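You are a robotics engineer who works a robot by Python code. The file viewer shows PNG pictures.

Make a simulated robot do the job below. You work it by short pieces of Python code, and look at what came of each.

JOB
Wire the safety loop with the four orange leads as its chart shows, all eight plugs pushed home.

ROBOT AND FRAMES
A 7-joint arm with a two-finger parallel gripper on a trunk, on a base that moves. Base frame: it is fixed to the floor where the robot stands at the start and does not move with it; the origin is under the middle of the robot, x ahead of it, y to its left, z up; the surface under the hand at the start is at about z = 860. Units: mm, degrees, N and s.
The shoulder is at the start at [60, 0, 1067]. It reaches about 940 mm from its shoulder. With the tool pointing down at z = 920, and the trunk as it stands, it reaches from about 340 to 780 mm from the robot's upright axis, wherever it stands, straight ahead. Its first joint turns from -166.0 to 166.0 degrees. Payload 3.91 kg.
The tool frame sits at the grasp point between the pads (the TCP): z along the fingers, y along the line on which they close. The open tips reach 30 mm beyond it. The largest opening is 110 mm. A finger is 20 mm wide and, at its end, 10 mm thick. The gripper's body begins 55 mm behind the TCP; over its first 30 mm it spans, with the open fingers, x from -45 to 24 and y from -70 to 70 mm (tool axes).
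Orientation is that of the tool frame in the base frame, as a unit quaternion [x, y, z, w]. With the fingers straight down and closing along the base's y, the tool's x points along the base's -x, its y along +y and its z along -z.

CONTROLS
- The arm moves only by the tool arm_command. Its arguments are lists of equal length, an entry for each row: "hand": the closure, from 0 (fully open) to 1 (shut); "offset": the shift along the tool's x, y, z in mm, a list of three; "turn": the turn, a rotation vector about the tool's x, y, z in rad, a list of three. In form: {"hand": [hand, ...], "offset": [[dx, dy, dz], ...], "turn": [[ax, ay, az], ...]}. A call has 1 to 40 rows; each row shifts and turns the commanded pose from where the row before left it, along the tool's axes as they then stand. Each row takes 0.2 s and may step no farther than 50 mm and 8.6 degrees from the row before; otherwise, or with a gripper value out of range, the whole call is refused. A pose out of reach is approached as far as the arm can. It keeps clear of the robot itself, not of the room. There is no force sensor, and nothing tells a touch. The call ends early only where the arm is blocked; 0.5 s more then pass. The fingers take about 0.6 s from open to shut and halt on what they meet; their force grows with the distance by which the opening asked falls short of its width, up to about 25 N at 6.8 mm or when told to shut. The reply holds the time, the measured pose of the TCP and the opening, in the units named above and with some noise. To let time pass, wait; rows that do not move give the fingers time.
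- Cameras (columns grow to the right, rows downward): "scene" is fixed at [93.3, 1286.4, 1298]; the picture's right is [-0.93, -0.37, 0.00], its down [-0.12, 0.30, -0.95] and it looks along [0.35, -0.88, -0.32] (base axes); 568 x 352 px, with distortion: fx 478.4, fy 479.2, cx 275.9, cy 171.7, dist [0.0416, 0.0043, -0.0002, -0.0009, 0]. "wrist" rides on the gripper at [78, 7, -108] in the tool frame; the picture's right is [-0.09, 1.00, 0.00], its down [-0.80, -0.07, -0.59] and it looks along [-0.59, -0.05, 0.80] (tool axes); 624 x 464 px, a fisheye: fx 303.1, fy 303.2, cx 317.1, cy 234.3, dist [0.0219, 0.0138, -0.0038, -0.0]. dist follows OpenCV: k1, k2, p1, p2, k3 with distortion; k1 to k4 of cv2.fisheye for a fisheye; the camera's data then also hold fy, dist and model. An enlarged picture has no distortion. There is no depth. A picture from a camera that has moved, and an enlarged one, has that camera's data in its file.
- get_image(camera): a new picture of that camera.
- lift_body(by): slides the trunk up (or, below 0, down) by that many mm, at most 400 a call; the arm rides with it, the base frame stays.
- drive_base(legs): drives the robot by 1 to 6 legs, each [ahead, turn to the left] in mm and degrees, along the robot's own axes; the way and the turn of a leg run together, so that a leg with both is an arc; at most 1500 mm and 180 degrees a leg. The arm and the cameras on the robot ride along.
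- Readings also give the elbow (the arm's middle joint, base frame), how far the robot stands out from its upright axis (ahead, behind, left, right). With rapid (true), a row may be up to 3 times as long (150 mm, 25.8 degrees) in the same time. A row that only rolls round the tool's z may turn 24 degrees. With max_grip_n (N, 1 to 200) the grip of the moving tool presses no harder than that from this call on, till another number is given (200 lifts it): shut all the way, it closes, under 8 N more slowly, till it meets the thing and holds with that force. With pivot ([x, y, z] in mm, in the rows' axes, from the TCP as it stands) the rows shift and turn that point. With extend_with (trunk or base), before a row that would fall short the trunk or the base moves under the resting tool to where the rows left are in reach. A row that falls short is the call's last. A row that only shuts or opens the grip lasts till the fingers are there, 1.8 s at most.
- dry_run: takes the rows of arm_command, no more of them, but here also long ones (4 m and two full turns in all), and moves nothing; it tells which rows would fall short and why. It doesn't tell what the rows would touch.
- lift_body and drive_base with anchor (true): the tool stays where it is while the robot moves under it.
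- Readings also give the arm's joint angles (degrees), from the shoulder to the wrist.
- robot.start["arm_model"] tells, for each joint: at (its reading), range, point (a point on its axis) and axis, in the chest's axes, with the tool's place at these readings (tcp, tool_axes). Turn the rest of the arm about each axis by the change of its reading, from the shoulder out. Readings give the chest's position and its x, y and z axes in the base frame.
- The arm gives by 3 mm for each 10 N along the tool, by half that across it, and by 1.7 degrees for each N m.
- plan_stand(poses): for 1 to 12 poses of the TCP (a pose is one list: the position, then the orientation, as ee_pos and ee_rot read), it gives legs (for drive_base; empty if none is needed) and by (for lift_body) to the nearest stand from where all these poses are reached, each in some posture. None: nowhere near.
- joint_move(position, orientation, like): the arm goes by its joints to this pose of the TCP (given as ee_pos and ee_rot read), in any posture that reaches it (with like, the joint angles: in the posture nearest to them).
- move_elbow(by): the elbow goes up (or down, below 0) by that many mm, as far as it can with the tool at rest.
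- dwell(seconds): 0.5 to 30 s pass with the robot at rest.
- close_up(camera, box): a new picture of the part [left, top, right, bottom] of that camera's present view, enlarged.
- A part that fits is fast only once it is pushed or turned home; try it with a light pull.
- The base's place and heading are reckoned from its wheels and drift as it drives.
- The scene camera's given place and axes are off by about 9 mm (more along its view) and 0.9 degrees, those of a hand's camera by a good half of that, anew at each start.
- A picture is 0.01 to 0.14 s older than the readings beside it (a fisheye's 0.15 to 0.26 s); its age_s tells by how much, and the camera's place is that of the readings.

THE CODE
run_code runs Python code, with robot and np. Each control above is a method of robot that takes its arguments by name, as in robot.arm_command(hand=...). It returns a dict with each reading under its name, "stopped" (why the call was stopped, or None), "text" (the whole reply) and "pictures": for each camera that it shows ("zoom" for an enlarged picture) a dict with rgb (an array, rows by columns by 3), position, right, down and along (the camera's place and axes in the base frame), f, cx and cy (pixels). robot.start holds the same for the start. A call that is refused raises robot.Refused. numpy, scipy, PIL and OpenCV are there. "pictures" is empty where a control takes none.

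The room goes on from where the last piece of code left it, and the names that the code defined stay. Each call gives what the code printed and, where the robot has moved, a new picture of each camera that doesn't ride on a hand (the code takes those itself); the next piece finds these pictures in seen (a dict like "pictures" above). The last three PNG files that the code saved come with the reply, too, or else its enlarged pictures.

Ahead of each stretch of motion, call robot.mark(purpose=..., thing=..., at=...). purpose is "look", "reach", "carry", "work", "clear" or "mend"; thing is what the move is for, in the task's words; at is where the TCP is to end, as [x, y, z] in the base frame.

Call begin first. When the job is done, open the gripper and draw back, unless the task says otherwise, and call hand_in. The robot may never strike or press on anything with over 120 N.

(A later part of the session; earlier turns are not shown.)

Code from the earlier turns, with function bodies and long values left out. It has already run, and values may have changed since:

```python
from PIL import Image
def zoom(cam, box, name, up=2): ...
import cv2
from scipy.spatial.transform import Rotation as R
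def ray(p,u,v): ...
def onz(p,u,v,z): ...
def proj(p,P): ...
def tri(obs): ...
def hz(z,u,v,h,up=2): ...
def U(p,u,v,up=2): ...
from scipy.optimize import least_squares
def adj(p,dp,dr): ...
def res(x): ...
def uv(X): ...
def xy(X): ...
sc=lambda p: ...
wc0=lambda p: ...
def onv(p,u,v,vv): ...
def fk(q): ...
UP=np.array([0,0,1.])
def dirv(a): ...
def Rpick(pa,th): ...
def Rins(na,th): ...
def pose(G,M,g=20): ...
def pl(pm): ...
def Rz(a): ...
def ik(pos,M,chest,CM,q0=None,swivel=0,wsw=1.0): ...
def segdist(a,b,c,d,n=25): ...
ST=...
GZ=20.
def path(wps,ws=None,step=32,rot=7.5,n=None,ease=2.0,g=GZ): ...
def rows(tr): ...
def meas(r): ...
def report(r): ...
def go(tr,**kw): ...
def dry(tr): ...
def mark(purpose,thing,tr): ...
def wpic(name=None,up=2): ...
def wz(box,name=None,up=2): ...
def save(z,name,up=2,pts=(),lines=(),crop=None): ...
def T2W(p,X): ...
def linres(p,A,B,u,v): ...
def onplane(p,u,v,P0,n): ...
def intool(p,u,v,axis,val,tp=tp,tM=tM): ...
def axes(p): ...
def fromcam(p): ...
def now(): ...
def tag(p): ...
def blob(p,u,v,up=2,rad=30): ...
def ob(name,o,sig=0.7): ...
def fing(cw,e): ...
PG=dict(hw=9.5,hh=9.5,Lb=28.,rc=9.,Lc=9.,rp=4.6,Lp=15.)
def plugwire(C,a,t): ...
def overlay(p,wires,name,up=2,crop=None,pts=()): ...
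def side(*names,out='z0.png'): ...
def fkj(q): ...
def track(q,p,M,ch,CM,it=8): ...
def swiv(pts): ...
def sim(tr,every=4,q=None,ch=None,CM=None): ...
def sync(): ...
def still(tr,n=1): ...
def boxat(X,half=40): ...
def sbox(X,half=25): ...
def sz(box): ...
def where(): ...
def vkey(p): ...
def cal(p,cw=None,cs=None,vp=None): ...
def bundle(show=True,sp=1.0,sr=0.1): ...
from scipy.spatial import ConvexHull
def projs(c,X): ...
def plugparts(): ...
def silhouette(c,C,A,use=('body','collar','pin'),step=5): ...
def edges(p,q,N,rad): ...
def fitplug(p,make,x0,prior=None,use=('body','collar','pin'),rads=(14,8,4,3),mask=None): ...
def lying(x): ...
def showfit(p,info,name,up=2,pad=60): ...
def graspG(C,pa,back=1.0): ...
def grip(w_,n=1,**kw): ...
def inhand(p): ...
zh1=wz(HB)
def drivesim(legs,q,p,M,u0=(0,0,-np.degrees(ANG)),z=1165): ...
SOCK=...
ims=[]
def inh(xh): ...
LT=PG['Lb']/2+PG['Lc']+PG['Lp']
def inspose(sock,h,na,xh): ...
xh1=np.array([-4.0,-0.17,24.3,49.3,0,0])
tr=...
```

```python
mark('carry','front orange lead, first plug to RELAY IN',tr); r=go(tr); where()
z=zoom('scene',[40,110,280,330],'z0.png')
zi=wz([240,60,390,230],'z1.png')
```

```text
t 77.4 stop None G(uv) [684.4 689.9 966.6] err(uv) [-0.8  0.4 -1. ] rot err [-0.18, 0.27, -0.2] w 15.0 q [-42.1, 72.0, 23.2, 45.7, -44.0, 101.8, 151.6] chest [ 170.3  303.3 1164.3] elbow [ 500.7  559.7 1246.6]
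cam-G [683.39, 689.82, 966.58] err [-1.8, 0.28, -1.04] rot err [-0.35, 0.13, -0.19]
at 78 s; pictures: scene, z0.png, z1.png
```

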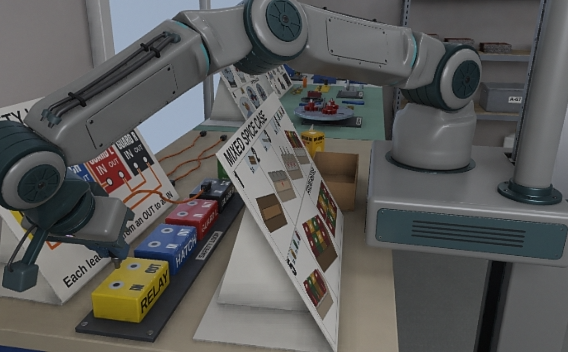

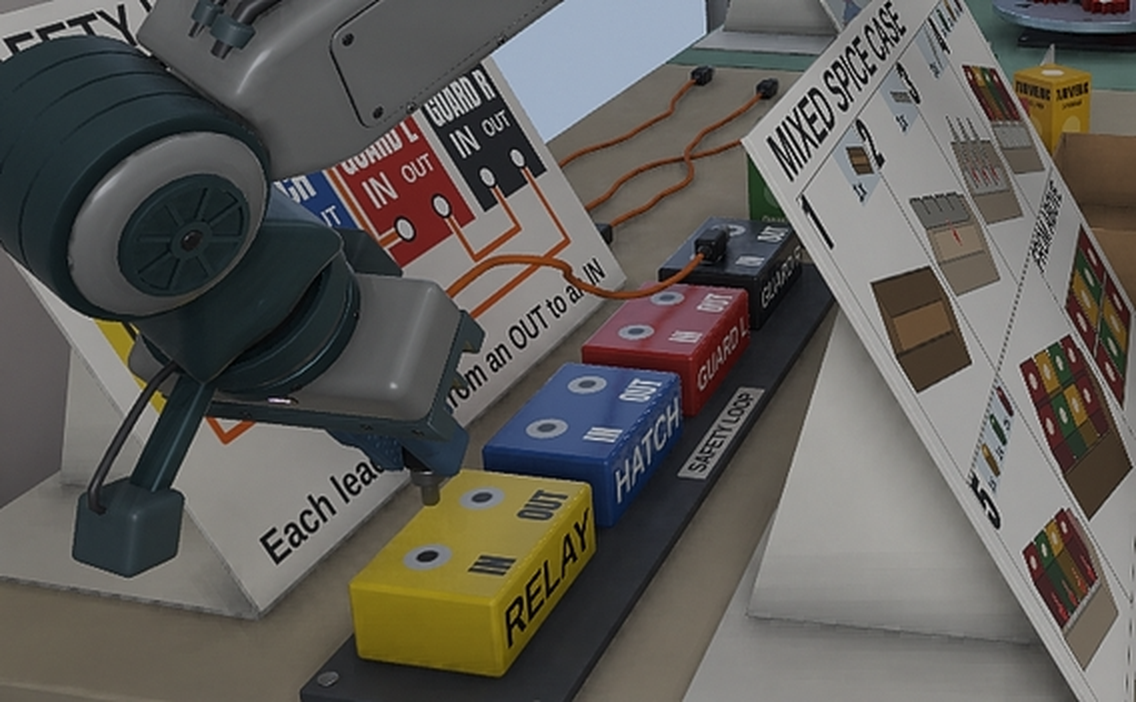

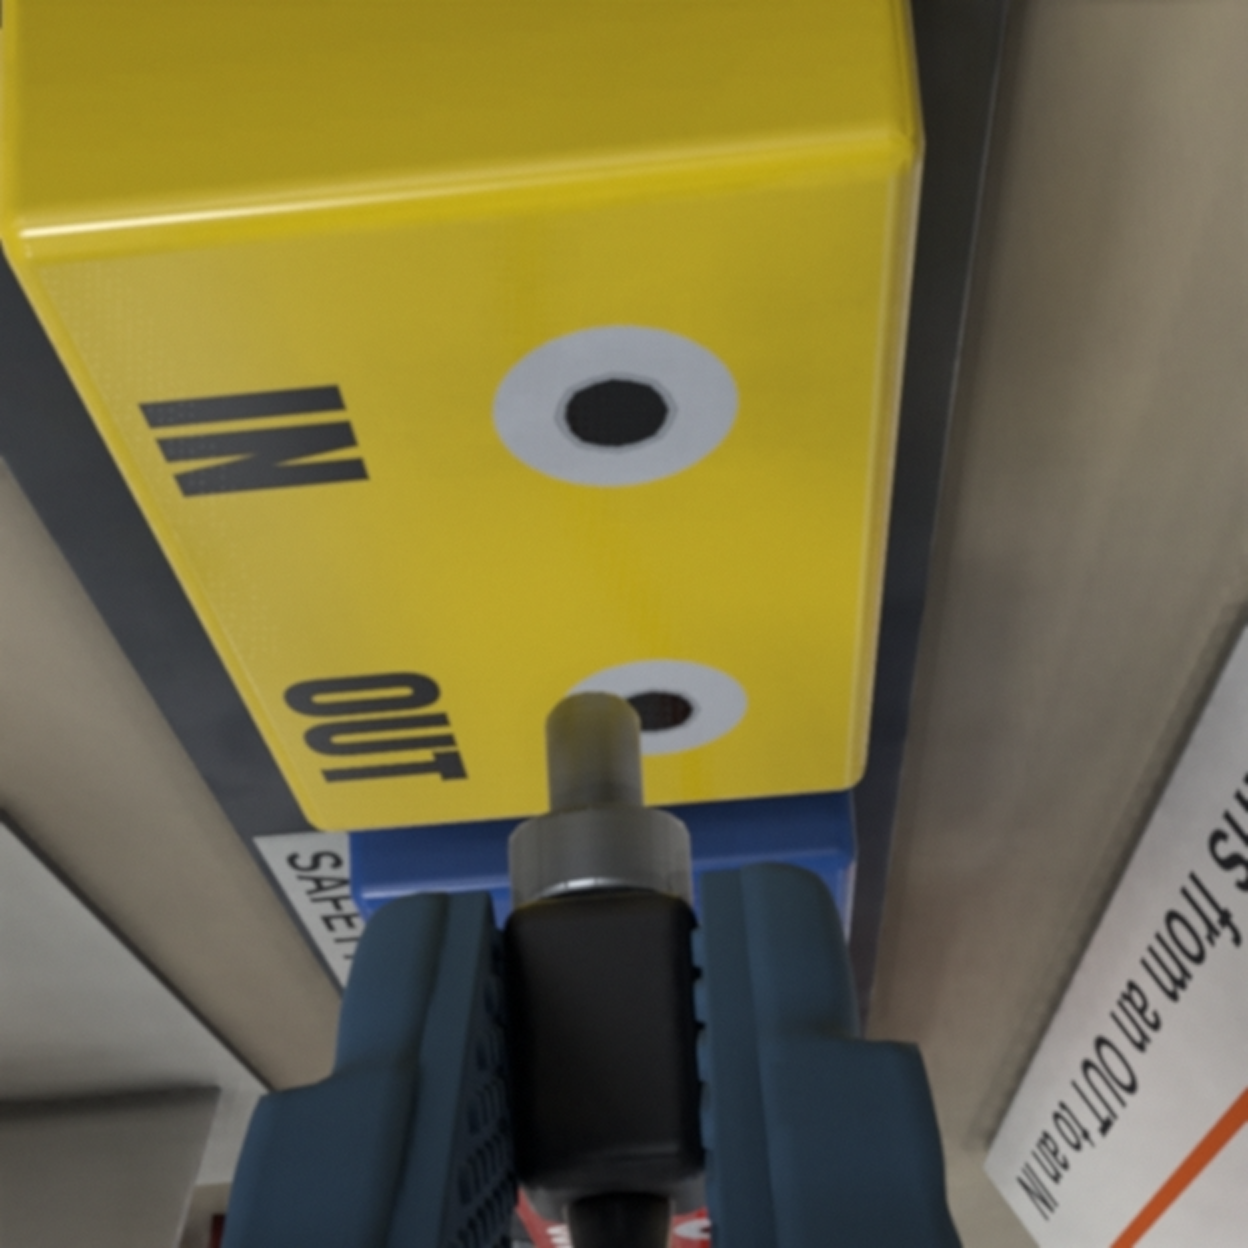

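```python
def fitring(p,S0,rr=11.,free='xy',rads=(16,8,4,3),excl=None):
    c=cal(p); an=np.linspace(0,2*np.pi,90,endpoint=False); cir=np.c_[np.cos(an),np.sin(an),0*an]; x=np.r_[S0,rr]
    idx={'xy':[0,1],'xyr':[0,1,3],'xyz':[0,1,2]}[free]
    for rad in rads:
        q=projs(c,x[:3]+x[3]*cir); N=projs(c,x[:3]+x[3]*cir+0.01*np.c_[-cir[:,1],cir[:,0],0*an])-q; N=np.c_[N[:,1],-N[:,0]]; N/=np.linalg.norm(N,axis=1)[:,None]
        m=np.ones(len(q),bool) if excl is None else ~excl(q,rad)
        E,g=edges(p,q[m],N[m],rad); wt=np.clip(g/6,0,1)
        def f(y):
            xx=x.copy(); xx[idx]=y; return wt*((projs(c,xx[:3]+xx[3]*cir[m])-E)*N[m]).sum(1)
        s=least_squares(f,x[idx],loss='cauchy',f_scale=max(rad/5,.6)); x[idx]=s.x
    return x,dict(q=projs(c,x[:3]+x[3]*cir[m]),rms=float(np.median(abs(s.fun))))
def handfit(p,xh,pr=(2,2,2,2,3,.5)):
    return fitplug(p,inhand(p),xh,prior=np.array(pr,float),use=('collar','pin'),rads=(8,4,3))
def tipw(p,xh):
    C,A=inhand(p)(xh); return C+LT*A[:,0],A
zi=wz([255,95,365,205])
xh2,i1=handfit(zi,xh1); print('hand',xh2.round(2).tolist(),i1['rms'])
xs_,i2=fitring(zi,SOCK['Rin'],free='xyr'); print('ring w',uv(xs_[:3]).round(2).tolist(),xs_[3],i2['rms'])
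xs2,i3=fitring(zi,SOCK['Rout'],free='xyr',excl=lambda q,r:q[:,0]<330); print('ring w out',uv(xs2[:3]).round(2).tolist(),xs2[3],i3['rms'])
showfit(zi,dict(q=np.r_[i1['q'],i2['q'],i3['q']]),'z0.png')
tip,A=tipw(zi,xh2); print('tip',uv(tip).round(2).tolist(),'axis',uv(A[:,0]).round(3).tolist())
zsi=sz(sbox(SOCK['Rin']+UP*15,29))
xr,i4=fitring(zsi,SOCK['Rin'],free='xyr',rads=(8,4,3)); print('ring s',uv(xr[:3]).round(2).tolist(),xr[3],i4['rms'])
def freeplug(A): return lambda x:(xy(x[:3])-LT*A[:,0],A)
xt,i5=fitplug(zsi,freeplug(A),uv(tip),prior=np.array([9,9,9.]),use=('pin',),rads=(10,5,3),mask=lambda X:X[:,0]>PG['Lb']/2+PG['Lc']+4); print('tip s',xt.round(2).tolist(),i5['rms'])
showfit(zsi,dict(q=np.r_[i4['q'],i5['q']]),'z1.png',up=4)
```

```text
hand [-0.73, 0.43, 18.71, 52.36, -0.03, -0.01] 0.19036227508559664
ring w [687.21, 685.86, 907.8] 10.512863515147538 0.028538486682157103
ring w out [686.92, 633.88, 907.8] 10.606704375508347 0.012648267897226072
tip [683.77, 688.26, 937.0] axis [-0.002, -0.06, -0.998]
ring s [684.51, 684.46, 907.8] 10.467201141958682 0.0203351695244204
tip s [684.1, 690.81, 935.8] 0.26204037219549803
at 78 s; pictures: z0.png, z1.png
```

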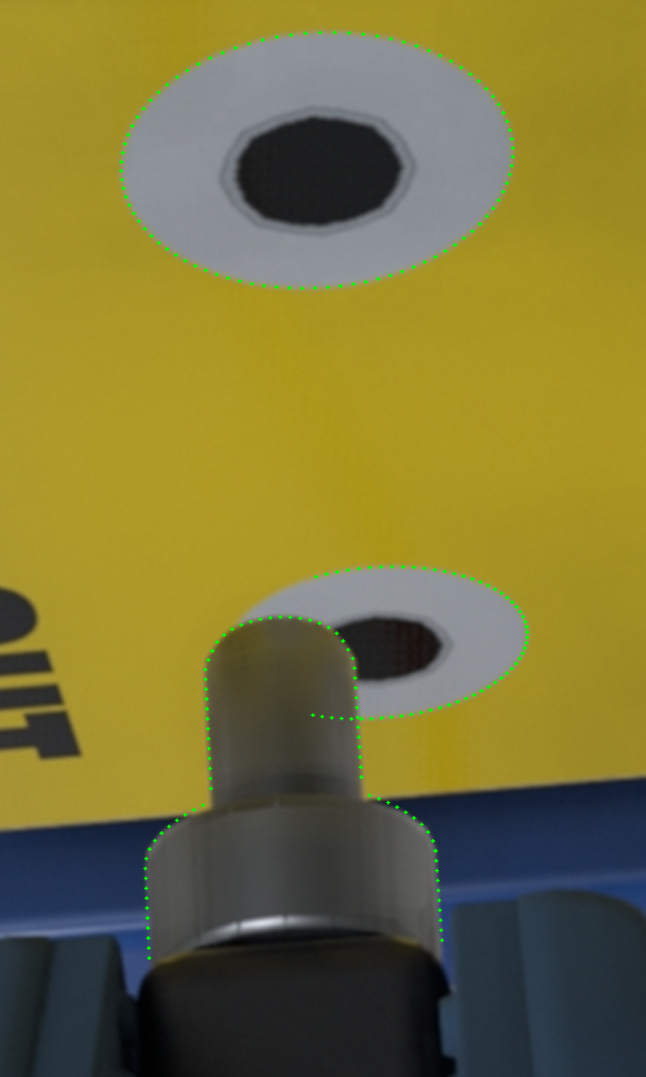

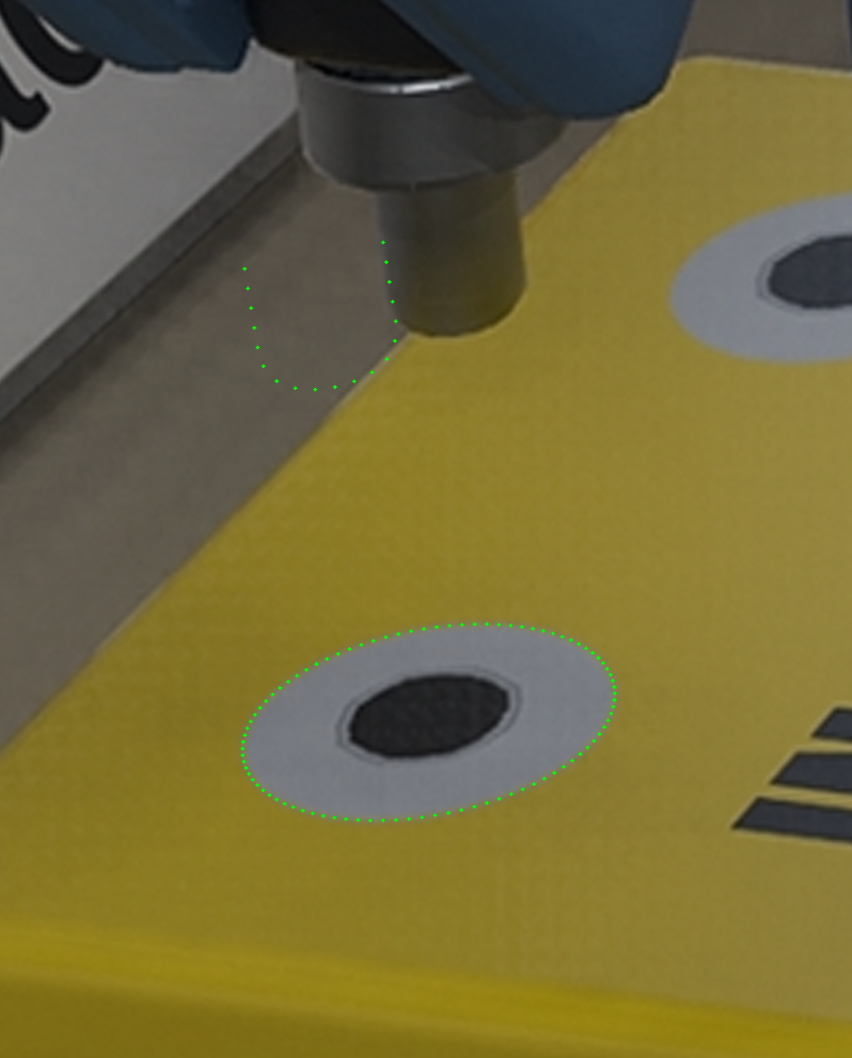

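```python
PG.update(rp=3.98,rc=7.55,hw=8.0,hh=8.0)
xh2,i1=handfit(zi,xh1); print('hand',xh2.round(2).tolist(),i1['rms'])
xh3,i1=handfit(zi,xh1,pr=(.3,1,.3,.5,3,.5)); print('hand',xh3.round(2).tolist(),i1['rms'])
xh4,i1=handfit(zh1,xh1,pr=(.3,1,.3,.5,3,.5)); print('hand at grasp',xh4.round(2).tolist(),i1['rms'])
tip,A=tipw(zi,xh3); print('tip',uv(tip).round(2).tolist(),'axis',uv(A[:,0]).round(3).tolist(), 'D wrist',uv(tip-xs_[:3]).round(2).tolist())
D=tip-xs_[:3]
xt,i5=fitplug(zsi,freeplug(A),uv(xr[:3]+D),prior=np.array([9,9,9.]),use=('pin','collar'),rads=(12,6,3),mask=lambda X:X[:,0]>PG['Lb']/2+4); print('tip s',xt.round(2).tolist(),i5['rms'],'D scene',(xt-uv(xr[:3])).round(2).tolist())
showfit(zsi,dict(q=np.r_[i4['q'],i5['q']]),'z1.png',up=4)
def fuse(pw,Sw,tipw_,ps,Ss,tips):
    """offset tip-socket from both views; depth along each ray is free"""
    cw,cs=cal(pw),cal(ps)
    def f(x):
        D=x[:3]; dw=(Sw-cw['position']); dw=dw/np.linalg.norm(dw)
        r1=np.cross((Sw+x[3]*dw+D)-cw['position'],(tipw_-cw['position'])/np.linalg.norm(tipw_-cw['position']))
        r2=np.cross((Ss+D)-cs['position'],(tips-cs['position'])/np.linalg.norm(tips-cs['position']))
        r3=np.linalg.norm(Sw+x[3]*dw+D-cw['position'])-np.linalg.norm(tipw_-cw['position'])
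        return np.r_[r1/.1,r2/.15,r3/1.0,x[3]/1.2]
    s=least_squares(f,np.r_[tipw_-Sw,0]); return s.x[:3],s.x[3],s.fun
D,t,res_=fuse(zi,xs_[:3],tip,zsi,xr[:3],xy(xt)); print('fused',uv(D).round(2).tolist(),t,res_)
```

```text
hand [-4.11, -0.03, 25.7, 49.31, -0.26, -0.01] 0.20180252132229315
hand [-4.06, -0.03, 25.6, 49.38, -0.27, -0.01] 0.23661970931963283
hand at grasp [-7.57, -0.63, 31.81, 45.67, -0.13, -0.01] 0.25020681350224594
tip [683.41, 682.84, 933.93] axis [0.003, -0.008, -1.0] D wrist [-3.79, -3.02, 26.13]
tip s [683.42, 678.12, 932.0] 0.4148424469620188 D scene [-1.09, -6.34, 24.2]
fused [-3.74, -2.01, 26.91] 1.115567615831524 [ 0.5  0.1 -0.1 -0.6 -0.5 -0.1 -0.1  0.9]
at 78 s; pictures: z1.png
```

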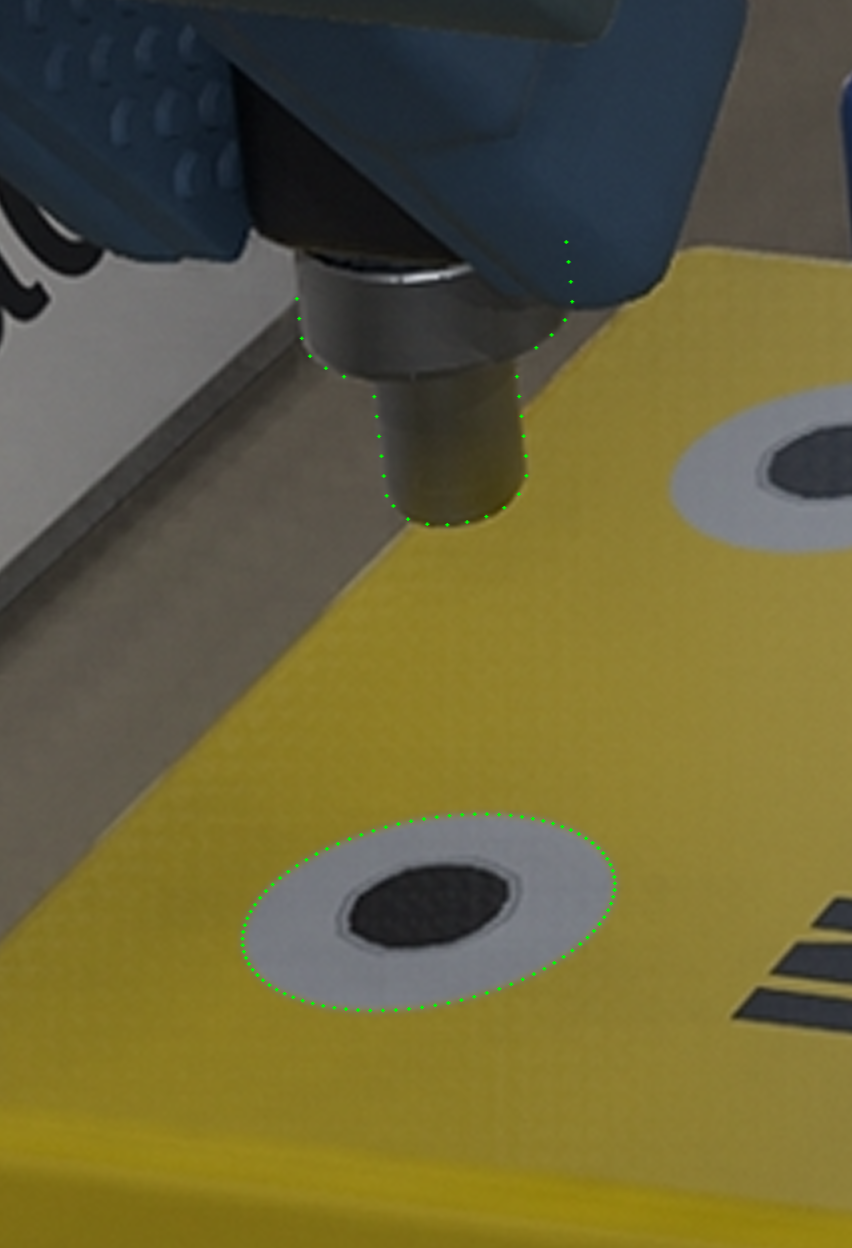

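```python
SRING={'Rin':xr[:3].copy()}; RR=10.5
def plugmask(p,xh):
    c=cal(p); C,A=inhand(p)(xh); H=[ConvexHull(projs(c,C+X@A.T)).equations for k,X in plugparts().items()]
    return lambda q,rad: np.min([(h@np.c_[q,np.ones(len(q))].T).max(0) for h in H],0)<rad+3
def measure(name,xh,scene=True,show=True,guess=None):
    p=wz([255,95,365,205])
    xh,i1=handfit(p,xh,pr=(.3,1,.3,.3,3,.5)); tip,A=tipw(p,xh)
    xs_,i2=fitring(p,SOCK[name]+(WOFF if guess is None else guess),rr=RR,free='xy',rads=(24,12,6,3),excl=plugmask(p,xh))
    xz,_=fitring(p,xs_[:3],rr=RR,free='xyz',rads=(3,3),excl=plugmask(p,xh))
    D=tip-xs_[:3]; WOFF[:]=xs_[:3]-SOCK[name]
    print('hand',xh.round(2).tolist(),'axis',np.degrees(uv(A[:,0])[:2]).round(1).tolist(),'D wrist',uv(D).round(2).tolist(),'by size',uv(tip-xz[:3]).round(2).tolist(),'rms %.2f %.2f'%(i1['rms'],i2['rms']))
    if show: showfit(p,dict(q=np.r_[i1['q'],i2['q']]),'/tmp/a.png',pad=90)
    if scene:
        ps=sz(sbox(SOCK[name]+UP*15,29))
        xt,i5=fitplug(ps,freeplug(A),uv(SRING[name]+D),prior=np.array([2,2,2.]),use=('pin','collar'),rads=(10,5,3),mask=lambda X:(X[:,0]>PG['Lb']/2+5)&(X[:,0]<LT+min(D[2]-1,.1)))
        D,t,res_=fuse(p,xs_[:3],tip,ps,SRING[name],xy(xt)); print('fused',uv(D).round(2).tolist(),'t %.1f'%t,'res',np.abs(res_).max().round(1),'rms %.2f'%i5['rms'])
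        if show: showfit(ps,i5,'/tmp/b.png',up=4,pad=70); side('/tmp/a.png','/tmp/b.png',out='/tmp/m.png')
    return D,xh,A
WOFF=xs_[:3]-SOCK['Rin']
def shift(d,n=None,step=8,w_=None,hold=1,M=None,**kw):
    tr=path([(ST['p']+GZ*ST['M'][:,2]+d,ST['M'] if M is None else M)],ws=None if w_ is None else [w_],step=step,n=n,ease=1.5 if (n or 9)>2 else 0)
    return go(still(tr,hold),**kw)
# keep helper pictures out of the reply
import io,os
_imgs={}
def showfit(p,info,name,up=2,pad=60):
    q=info['q']; lo=np.maximum(q.min(0)-pad,0)*up; hi=(q.max(0)+pad)*up
    im=cv2.resize(p['rgb'],None,fx=up,fy=up,interpolation=cv2.INTER_CUBIC)
    for a in q: cv2.circle(im,tuple(int(((b+.5)*up-.5)*16) for b in a),20,(0,255,0),-1,cv2.LINE_AA,4)
    im=Image.fromarray(im[int(lo[1]):int(hi[1]),int(lo[0]):int(hi[0])])
    if name.startswith('/tmp/'): _imgs[name]=im
    else: im.save(name)
def side(*names,out='z0.png'):
    ims=[_imgs[n] if isinstance(n,str) else n for n in names]; H=max(i.height for i in ims)
    o=Image.new('RGB',(sum(i.width for i in ims),H)); x=0
    for i in ims: o.paste(i,(x,0)); x+=i.width
    o.save(os.path.basename(out))
sync(); d=-D+UP*3
robot.mark(purpose='carry',thing='front orange lead, first plug to RELAY IN',at=[float(a) for a in ST['p']+d])
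r=shift(d); where()
D,xh,A=measure('Rin',xh3)
```

```text
t 79.2 stop None G(uv) [689.9 691.4 942.3] err(uv) [ 2.8 -0.5 -0.4] rot err [0.17, 0.15, -0.0] w 15.0 q [-42.8, 75.5, 22.3, 42.0, -44.2, 101.3, 150.8] chest [ 170.3  303.3 1164.3] elbow [ 500.5  563.7 1227.7]
cam-G [688.77, 692.24, 943.09] err [1.69, 0.37, 0.44] rot err [0.12, 0.12, -0.08]
hand [-5.63, -0.26, 28.34, 46.14, -0.59, -0.0] axis [0.4, 2.9] D wrist [1.36, -0.69, 1.63] by size [1.3, -1.37, 1.22] rms 0.25 0.25
fused [1.49, 0.63, 2.44] t 1.0 res 0.8 rms 0.47
at 79 s; pictures: scene, m.png
```

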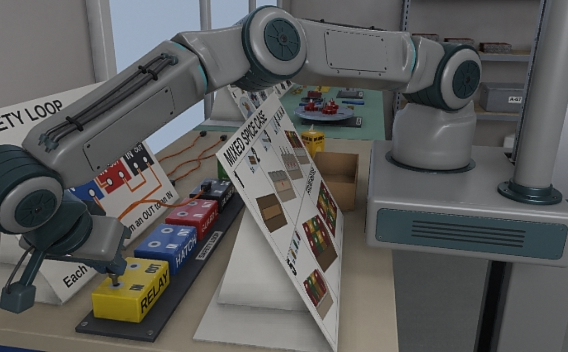

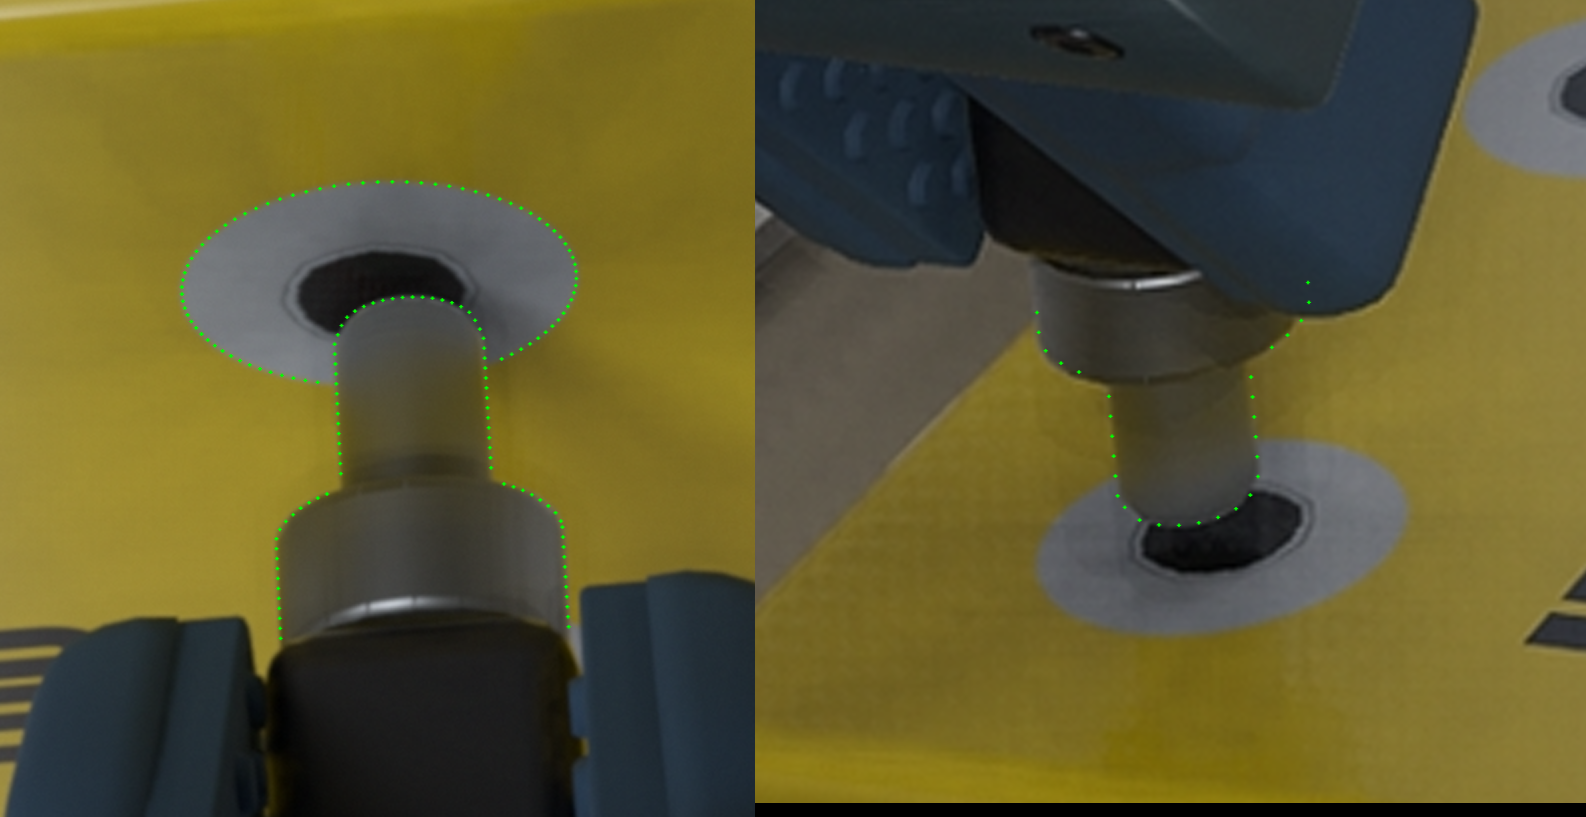

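```python
def handfit(p,xh,pr=None,free=False):
    xh=np.array(xh,float); _,A=inh(xh)
    def full(y): return np.r_[xh[:3]+y[0]*A[:,0]+[0,y[1],0]+y[2]*A[:,2],xh[3]+y[3],xh[4]+y[4],xh[5]]
    mk=inhand(p)
    y,info=fitplug(p,lambda y:mk(full(y)),np.zeros(5),prior=np.array([2,2,.004,2 if free else .004,3.]),use=('collar','pin'),rads=(8,4,3))
    return full(y),info
xh=xh1.copy()
D,xh,A=measure('Rin',xh,show=False)
sync(); d=-D+UP*0.3
r=shift(d,n=2); where()
D,xh,A=measure('Rin',xh)
```

```text
hand [-3.78, -0.01, 24.55, 49.3, -0.41, 0.0] axis [0.2, -0.2] D wrist [1.54, 1.47, 3.24] by size [1.48, 0.76, 2.82] rms 0.72 0.24
fused [1.45, 0.33, 2.64] t -0.7 res 0.6 rms 0.33
t 79.9 stop None G(uv) [687.6 692.  940.7] err(uv) [ 0.3  0.1 -0.1] rot err [0.01, 0.0, 0.01] w 15.0 q [-42.8, 75.3, 22.4, 42.9, -44.0, 100.9, 151.3] chest [ 170.4  303.4 1164.3] elbow [ 504.2  563.8 1225.2]
cam-G [686.96, 690.82, 940.98] err [-0.39, -1.09, 0.24] rot err [0.04, -0.1, 0.02]
hand [-3.78, 0.07, 24.55, 49.3, -0.3, 0.0] axis [0.2, -0.2] D wrist [-0.9, -0.79, 1.12] by size [-0.84, 0.49, 1.88] rms 0.65 0.42
fused [-0.92, 0.36, 1.23] t 0.4 res 5.3 rms 0.69
at 80 s; pictures: scene, m.png
```

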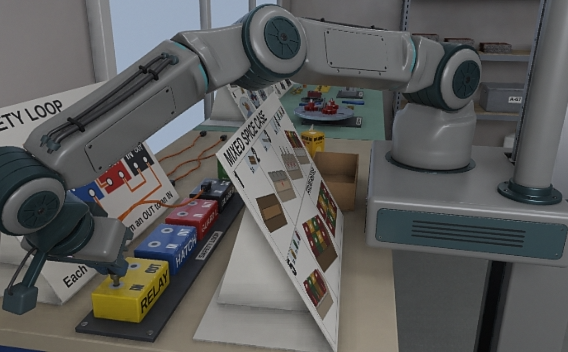

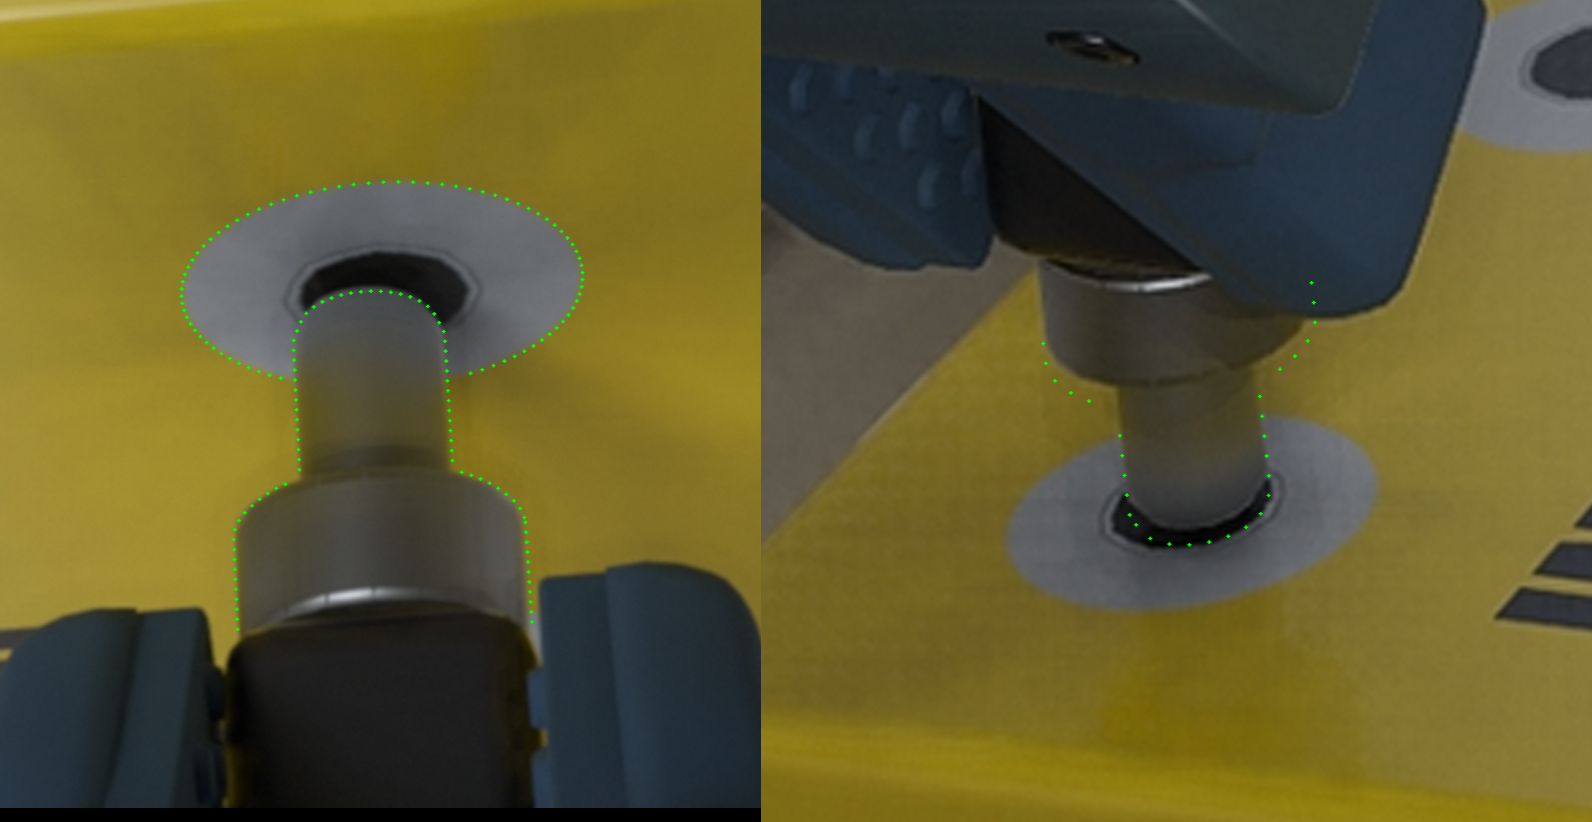

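```python
def seatview(name,xh,out='m.png'):
    p=wz([255,95,365,205]); ps=sz(sbox(SOCK[name]+UP*15,29))
    xh,i1=handfit(p,xh)
    a=Image.fromarray(p['rgb'][90:560,130:500]).resize((740,940),Image.BICUBIC); b=Image.fromarray(ps['rgb'][60:295,190:380]).resize((760,940),Image.BICUBIC)
    side(a,b,out=out); return p,ps
sync(); d=xy([0.5,0.2,-16.3])
robot.mark(purpose='work',thing='front orange lead, first plug into RELAY IN',at=[float(a) for a in ST['p']+d])
r=shift(d,n=6); where()
p,ps=seatview('Rin',xh)
```

```text
t 81.5 stop None G(uv) [686.8 691.6 928.9] err(uv) [-0.7  0.7  4.1] rot err [-0.31, -0.13, 0.0] w 15.0 q [-43.2, 77.1, 21.8, 41.2, -44.2, 100.8, 151.1] chest [ 169.8  302.9 1164.3] elbow [ 503.2  567.6 1215.6]
cam-G [687.21, 692.12, 930.61] err [-0.25, 1.23, 5.82] rot err [-0.49, -0.01, -0.0]
at 81 s; pictures: scene, m.png
```

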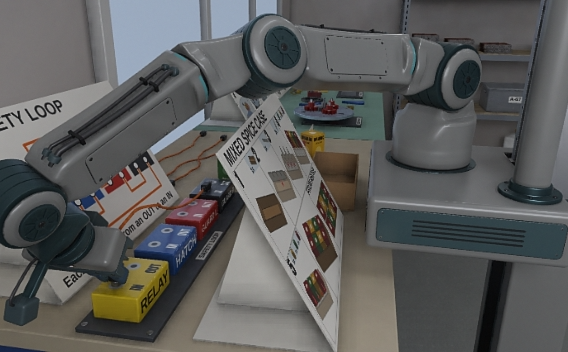

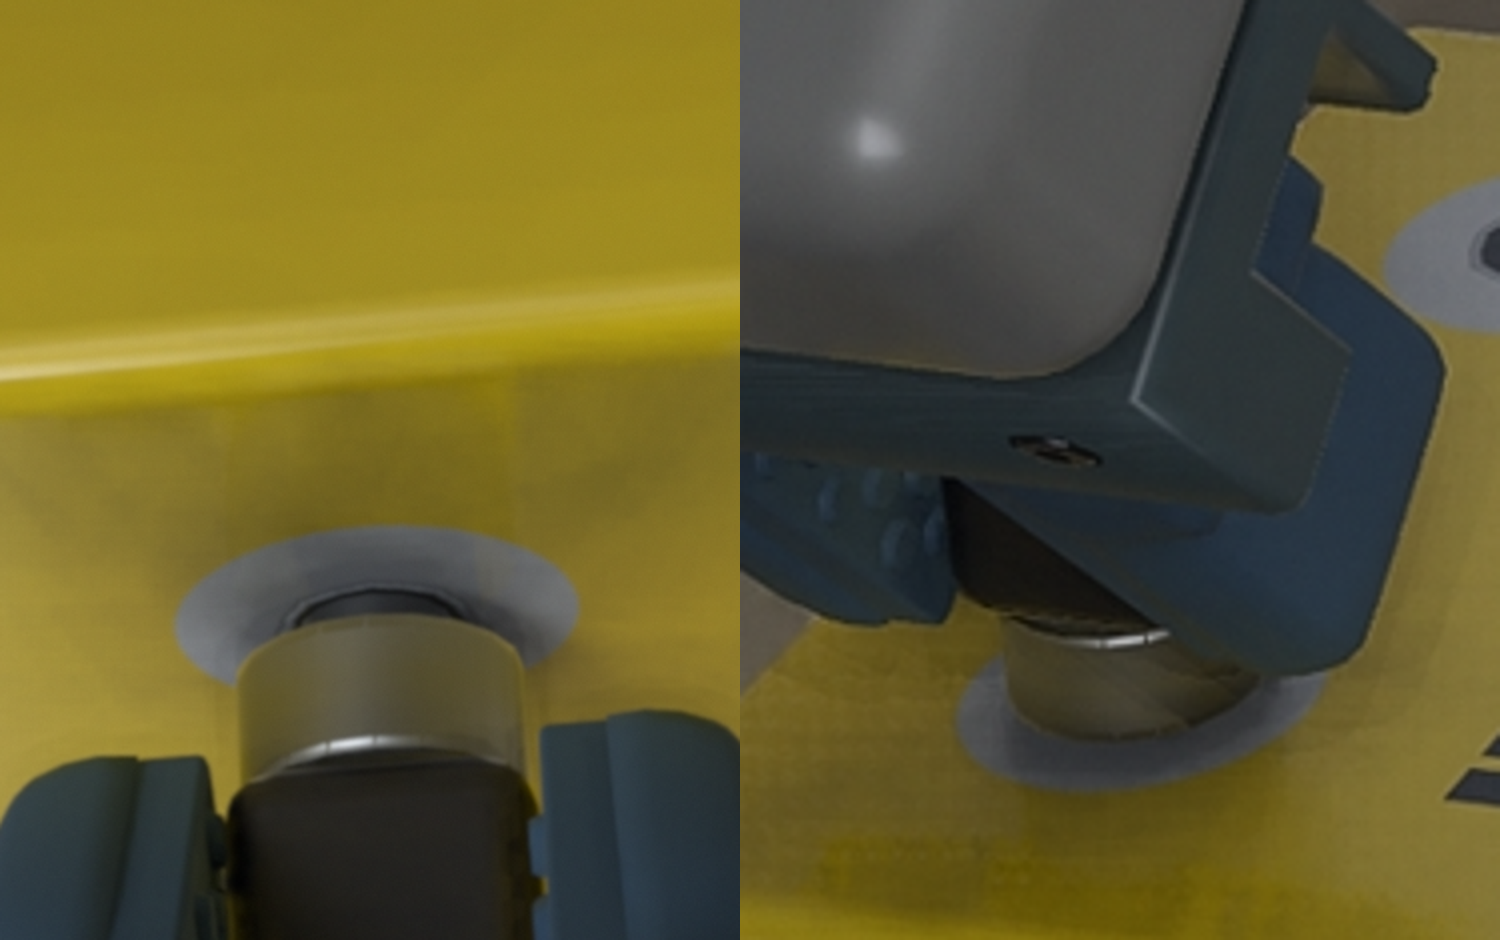

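```python
def gap(name,xh):
    p=wz([255,95,365,205]); xh=np.array(xh,float); _,A0=inh(xh)
    def full(y): return np.r_[xh[:3]+y[0]*A0[:,0]+[0,y[1],0],xh[3:]]
    mk=inhand(p)
    y,i1=fitplug(p,lambda y:mk(full(y)),np.zeros(2),use=('collar',),rads=(10,5,3)); x2=full(y)
    C,A=mk(x2); col=C+(PG['Lb']/2+PG['Lc'])*A[:,0]
    c=cal(p); an=np.linspace(0,2*np.pi,40)
    H=[ConvexHull(projs(c,C+X@A.T)).equations for k,X in plugparts().items() if k!='pin']
    ex=lambda q,rad: np.min([(h@np.c_[q,np.ones(len(q))].T).max(0) for h in H],0)<rad+3
    xs_,i2=fitring(p,SOCK[name]+WOFF,rr=RR,free='xy',rads=(14,6,3),excl=ex)
    # the collar's centre lies on the socket's axis: take the height at which the two rays agree
    o=c['position']; d=xs_[:3]-o; t=((col-o)[:2]@d[:2])/(d[:2]@d[:2]); g=col[2]-(o+t*d)[2]
    print('gap %.2f'%g,'slip along %.2f side %.2f'%tuple(y),'rms %.2f %.2f'%(i1['rms'],i2['rms']))
    return g,x2
g,x2=gap('Rin',xh)
r=shift(-UP*3,n=2); where()
g,x2=gap('Rin',xh)
p,ps=seatview('Rin',xh)
```

```text
gap 3.00 slip along -0.08 side 0.13 rms 0.41 0.24
t 82.1 stop None G(uv) [688.1 693.2 927.4] err(uv) [0.6 2.3 5.6] rot err [-0.47, -0.26, 0.05] w 15.0 q [-43.3, 77.1, 21.7, 41.3, -44.2, 100.6, 151.2] chest [ 170.3  302.  1165.5] elbow [ 503.2  567.6 1215.6]
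cam-G [687.57, 691.47, 925.92] err [0.03, 0.55, 4.16] rot err [-0.39, -0.25, 0.05]
gap -1.66 slip along 0.05 side 0.25 rms 0.48 0.38
at 82 s; pictures: scene, m.png
```

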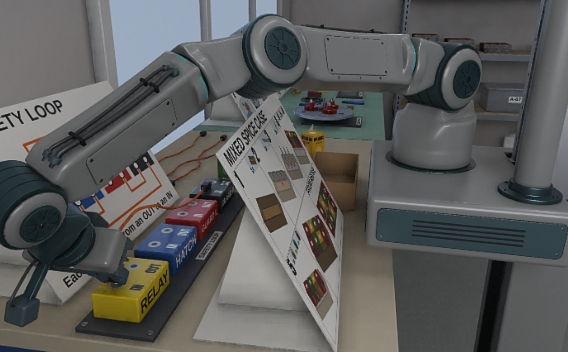

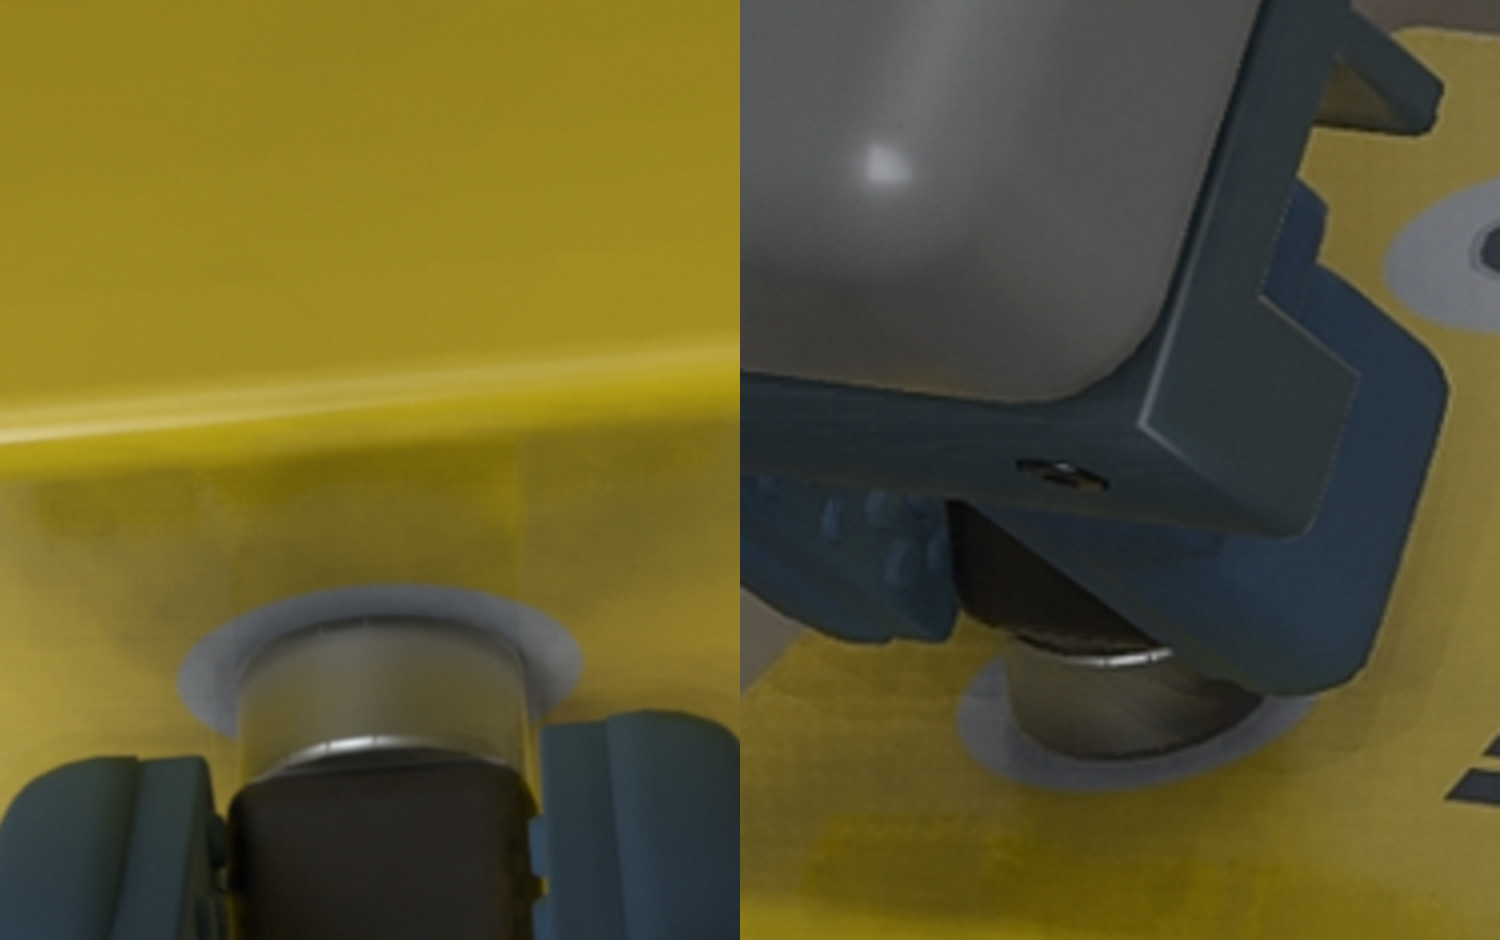

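```python
robot.mark(purpose='work',thing='front orange lead, light pull on the plug in RELAY IN',at=[float(a) for a in ST['p']+UP*8])
p0=p
r=shift(UP*8,n=3,hold=2); where()
p,ps=seatview('Rin',xh)
```

```text
t 83.2 stop None G(uv) [688.3 693.2 927.4] err(uv) [ 0.8  2.1 -2.2] rot err [0.16, 0.11, 0.07] w 15.0 q [-42.2, 76.4, 24.1, 42.6, -45.6, 100.8, 151.8] chest [ 171.8  303.7 1161.3] elbow [ 502.9  560.9 1218.1]
cam-G [687.36, 691.57, 927.5] err [-0.08, 0.55, -2.18] rot err [0.0, 0.18, 0.11]
at 83 s; pictures: scene, m.png
```

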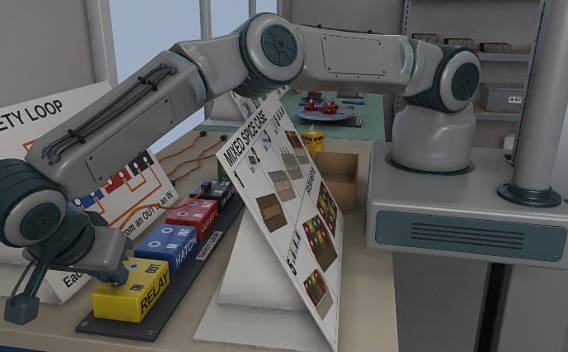

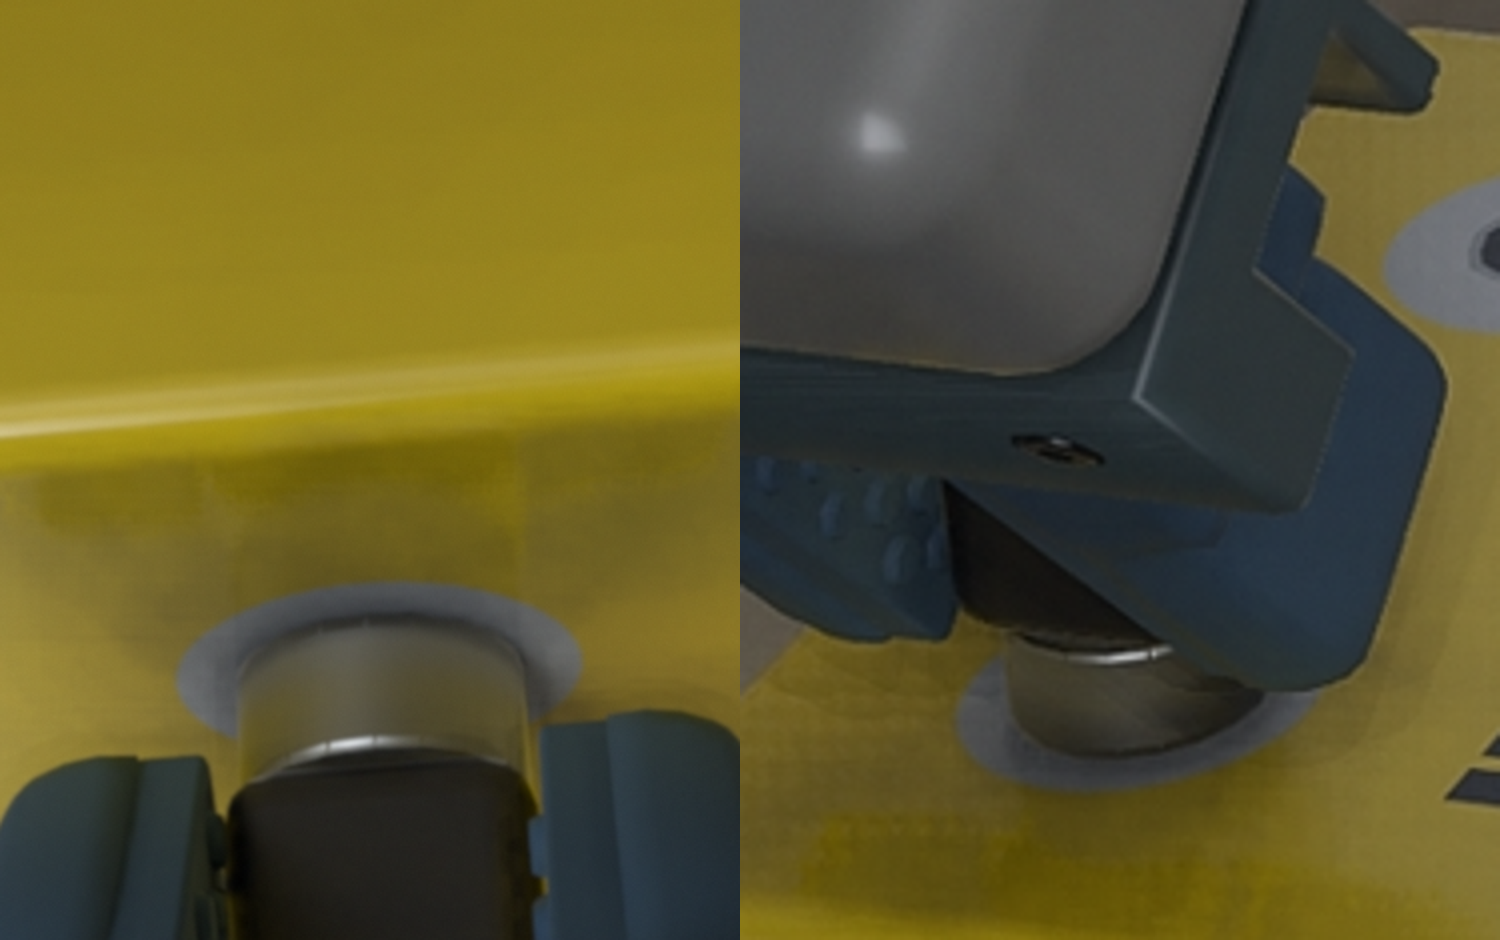

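```python
zt=sz(sbox(xy([680,330,925]),29)); save(zt,'z0.png')
zt2=zoom('scene',[90,150,250,260],'z1.png')
```

```text
at 83 s; pictures: z0.png, z1.png
```

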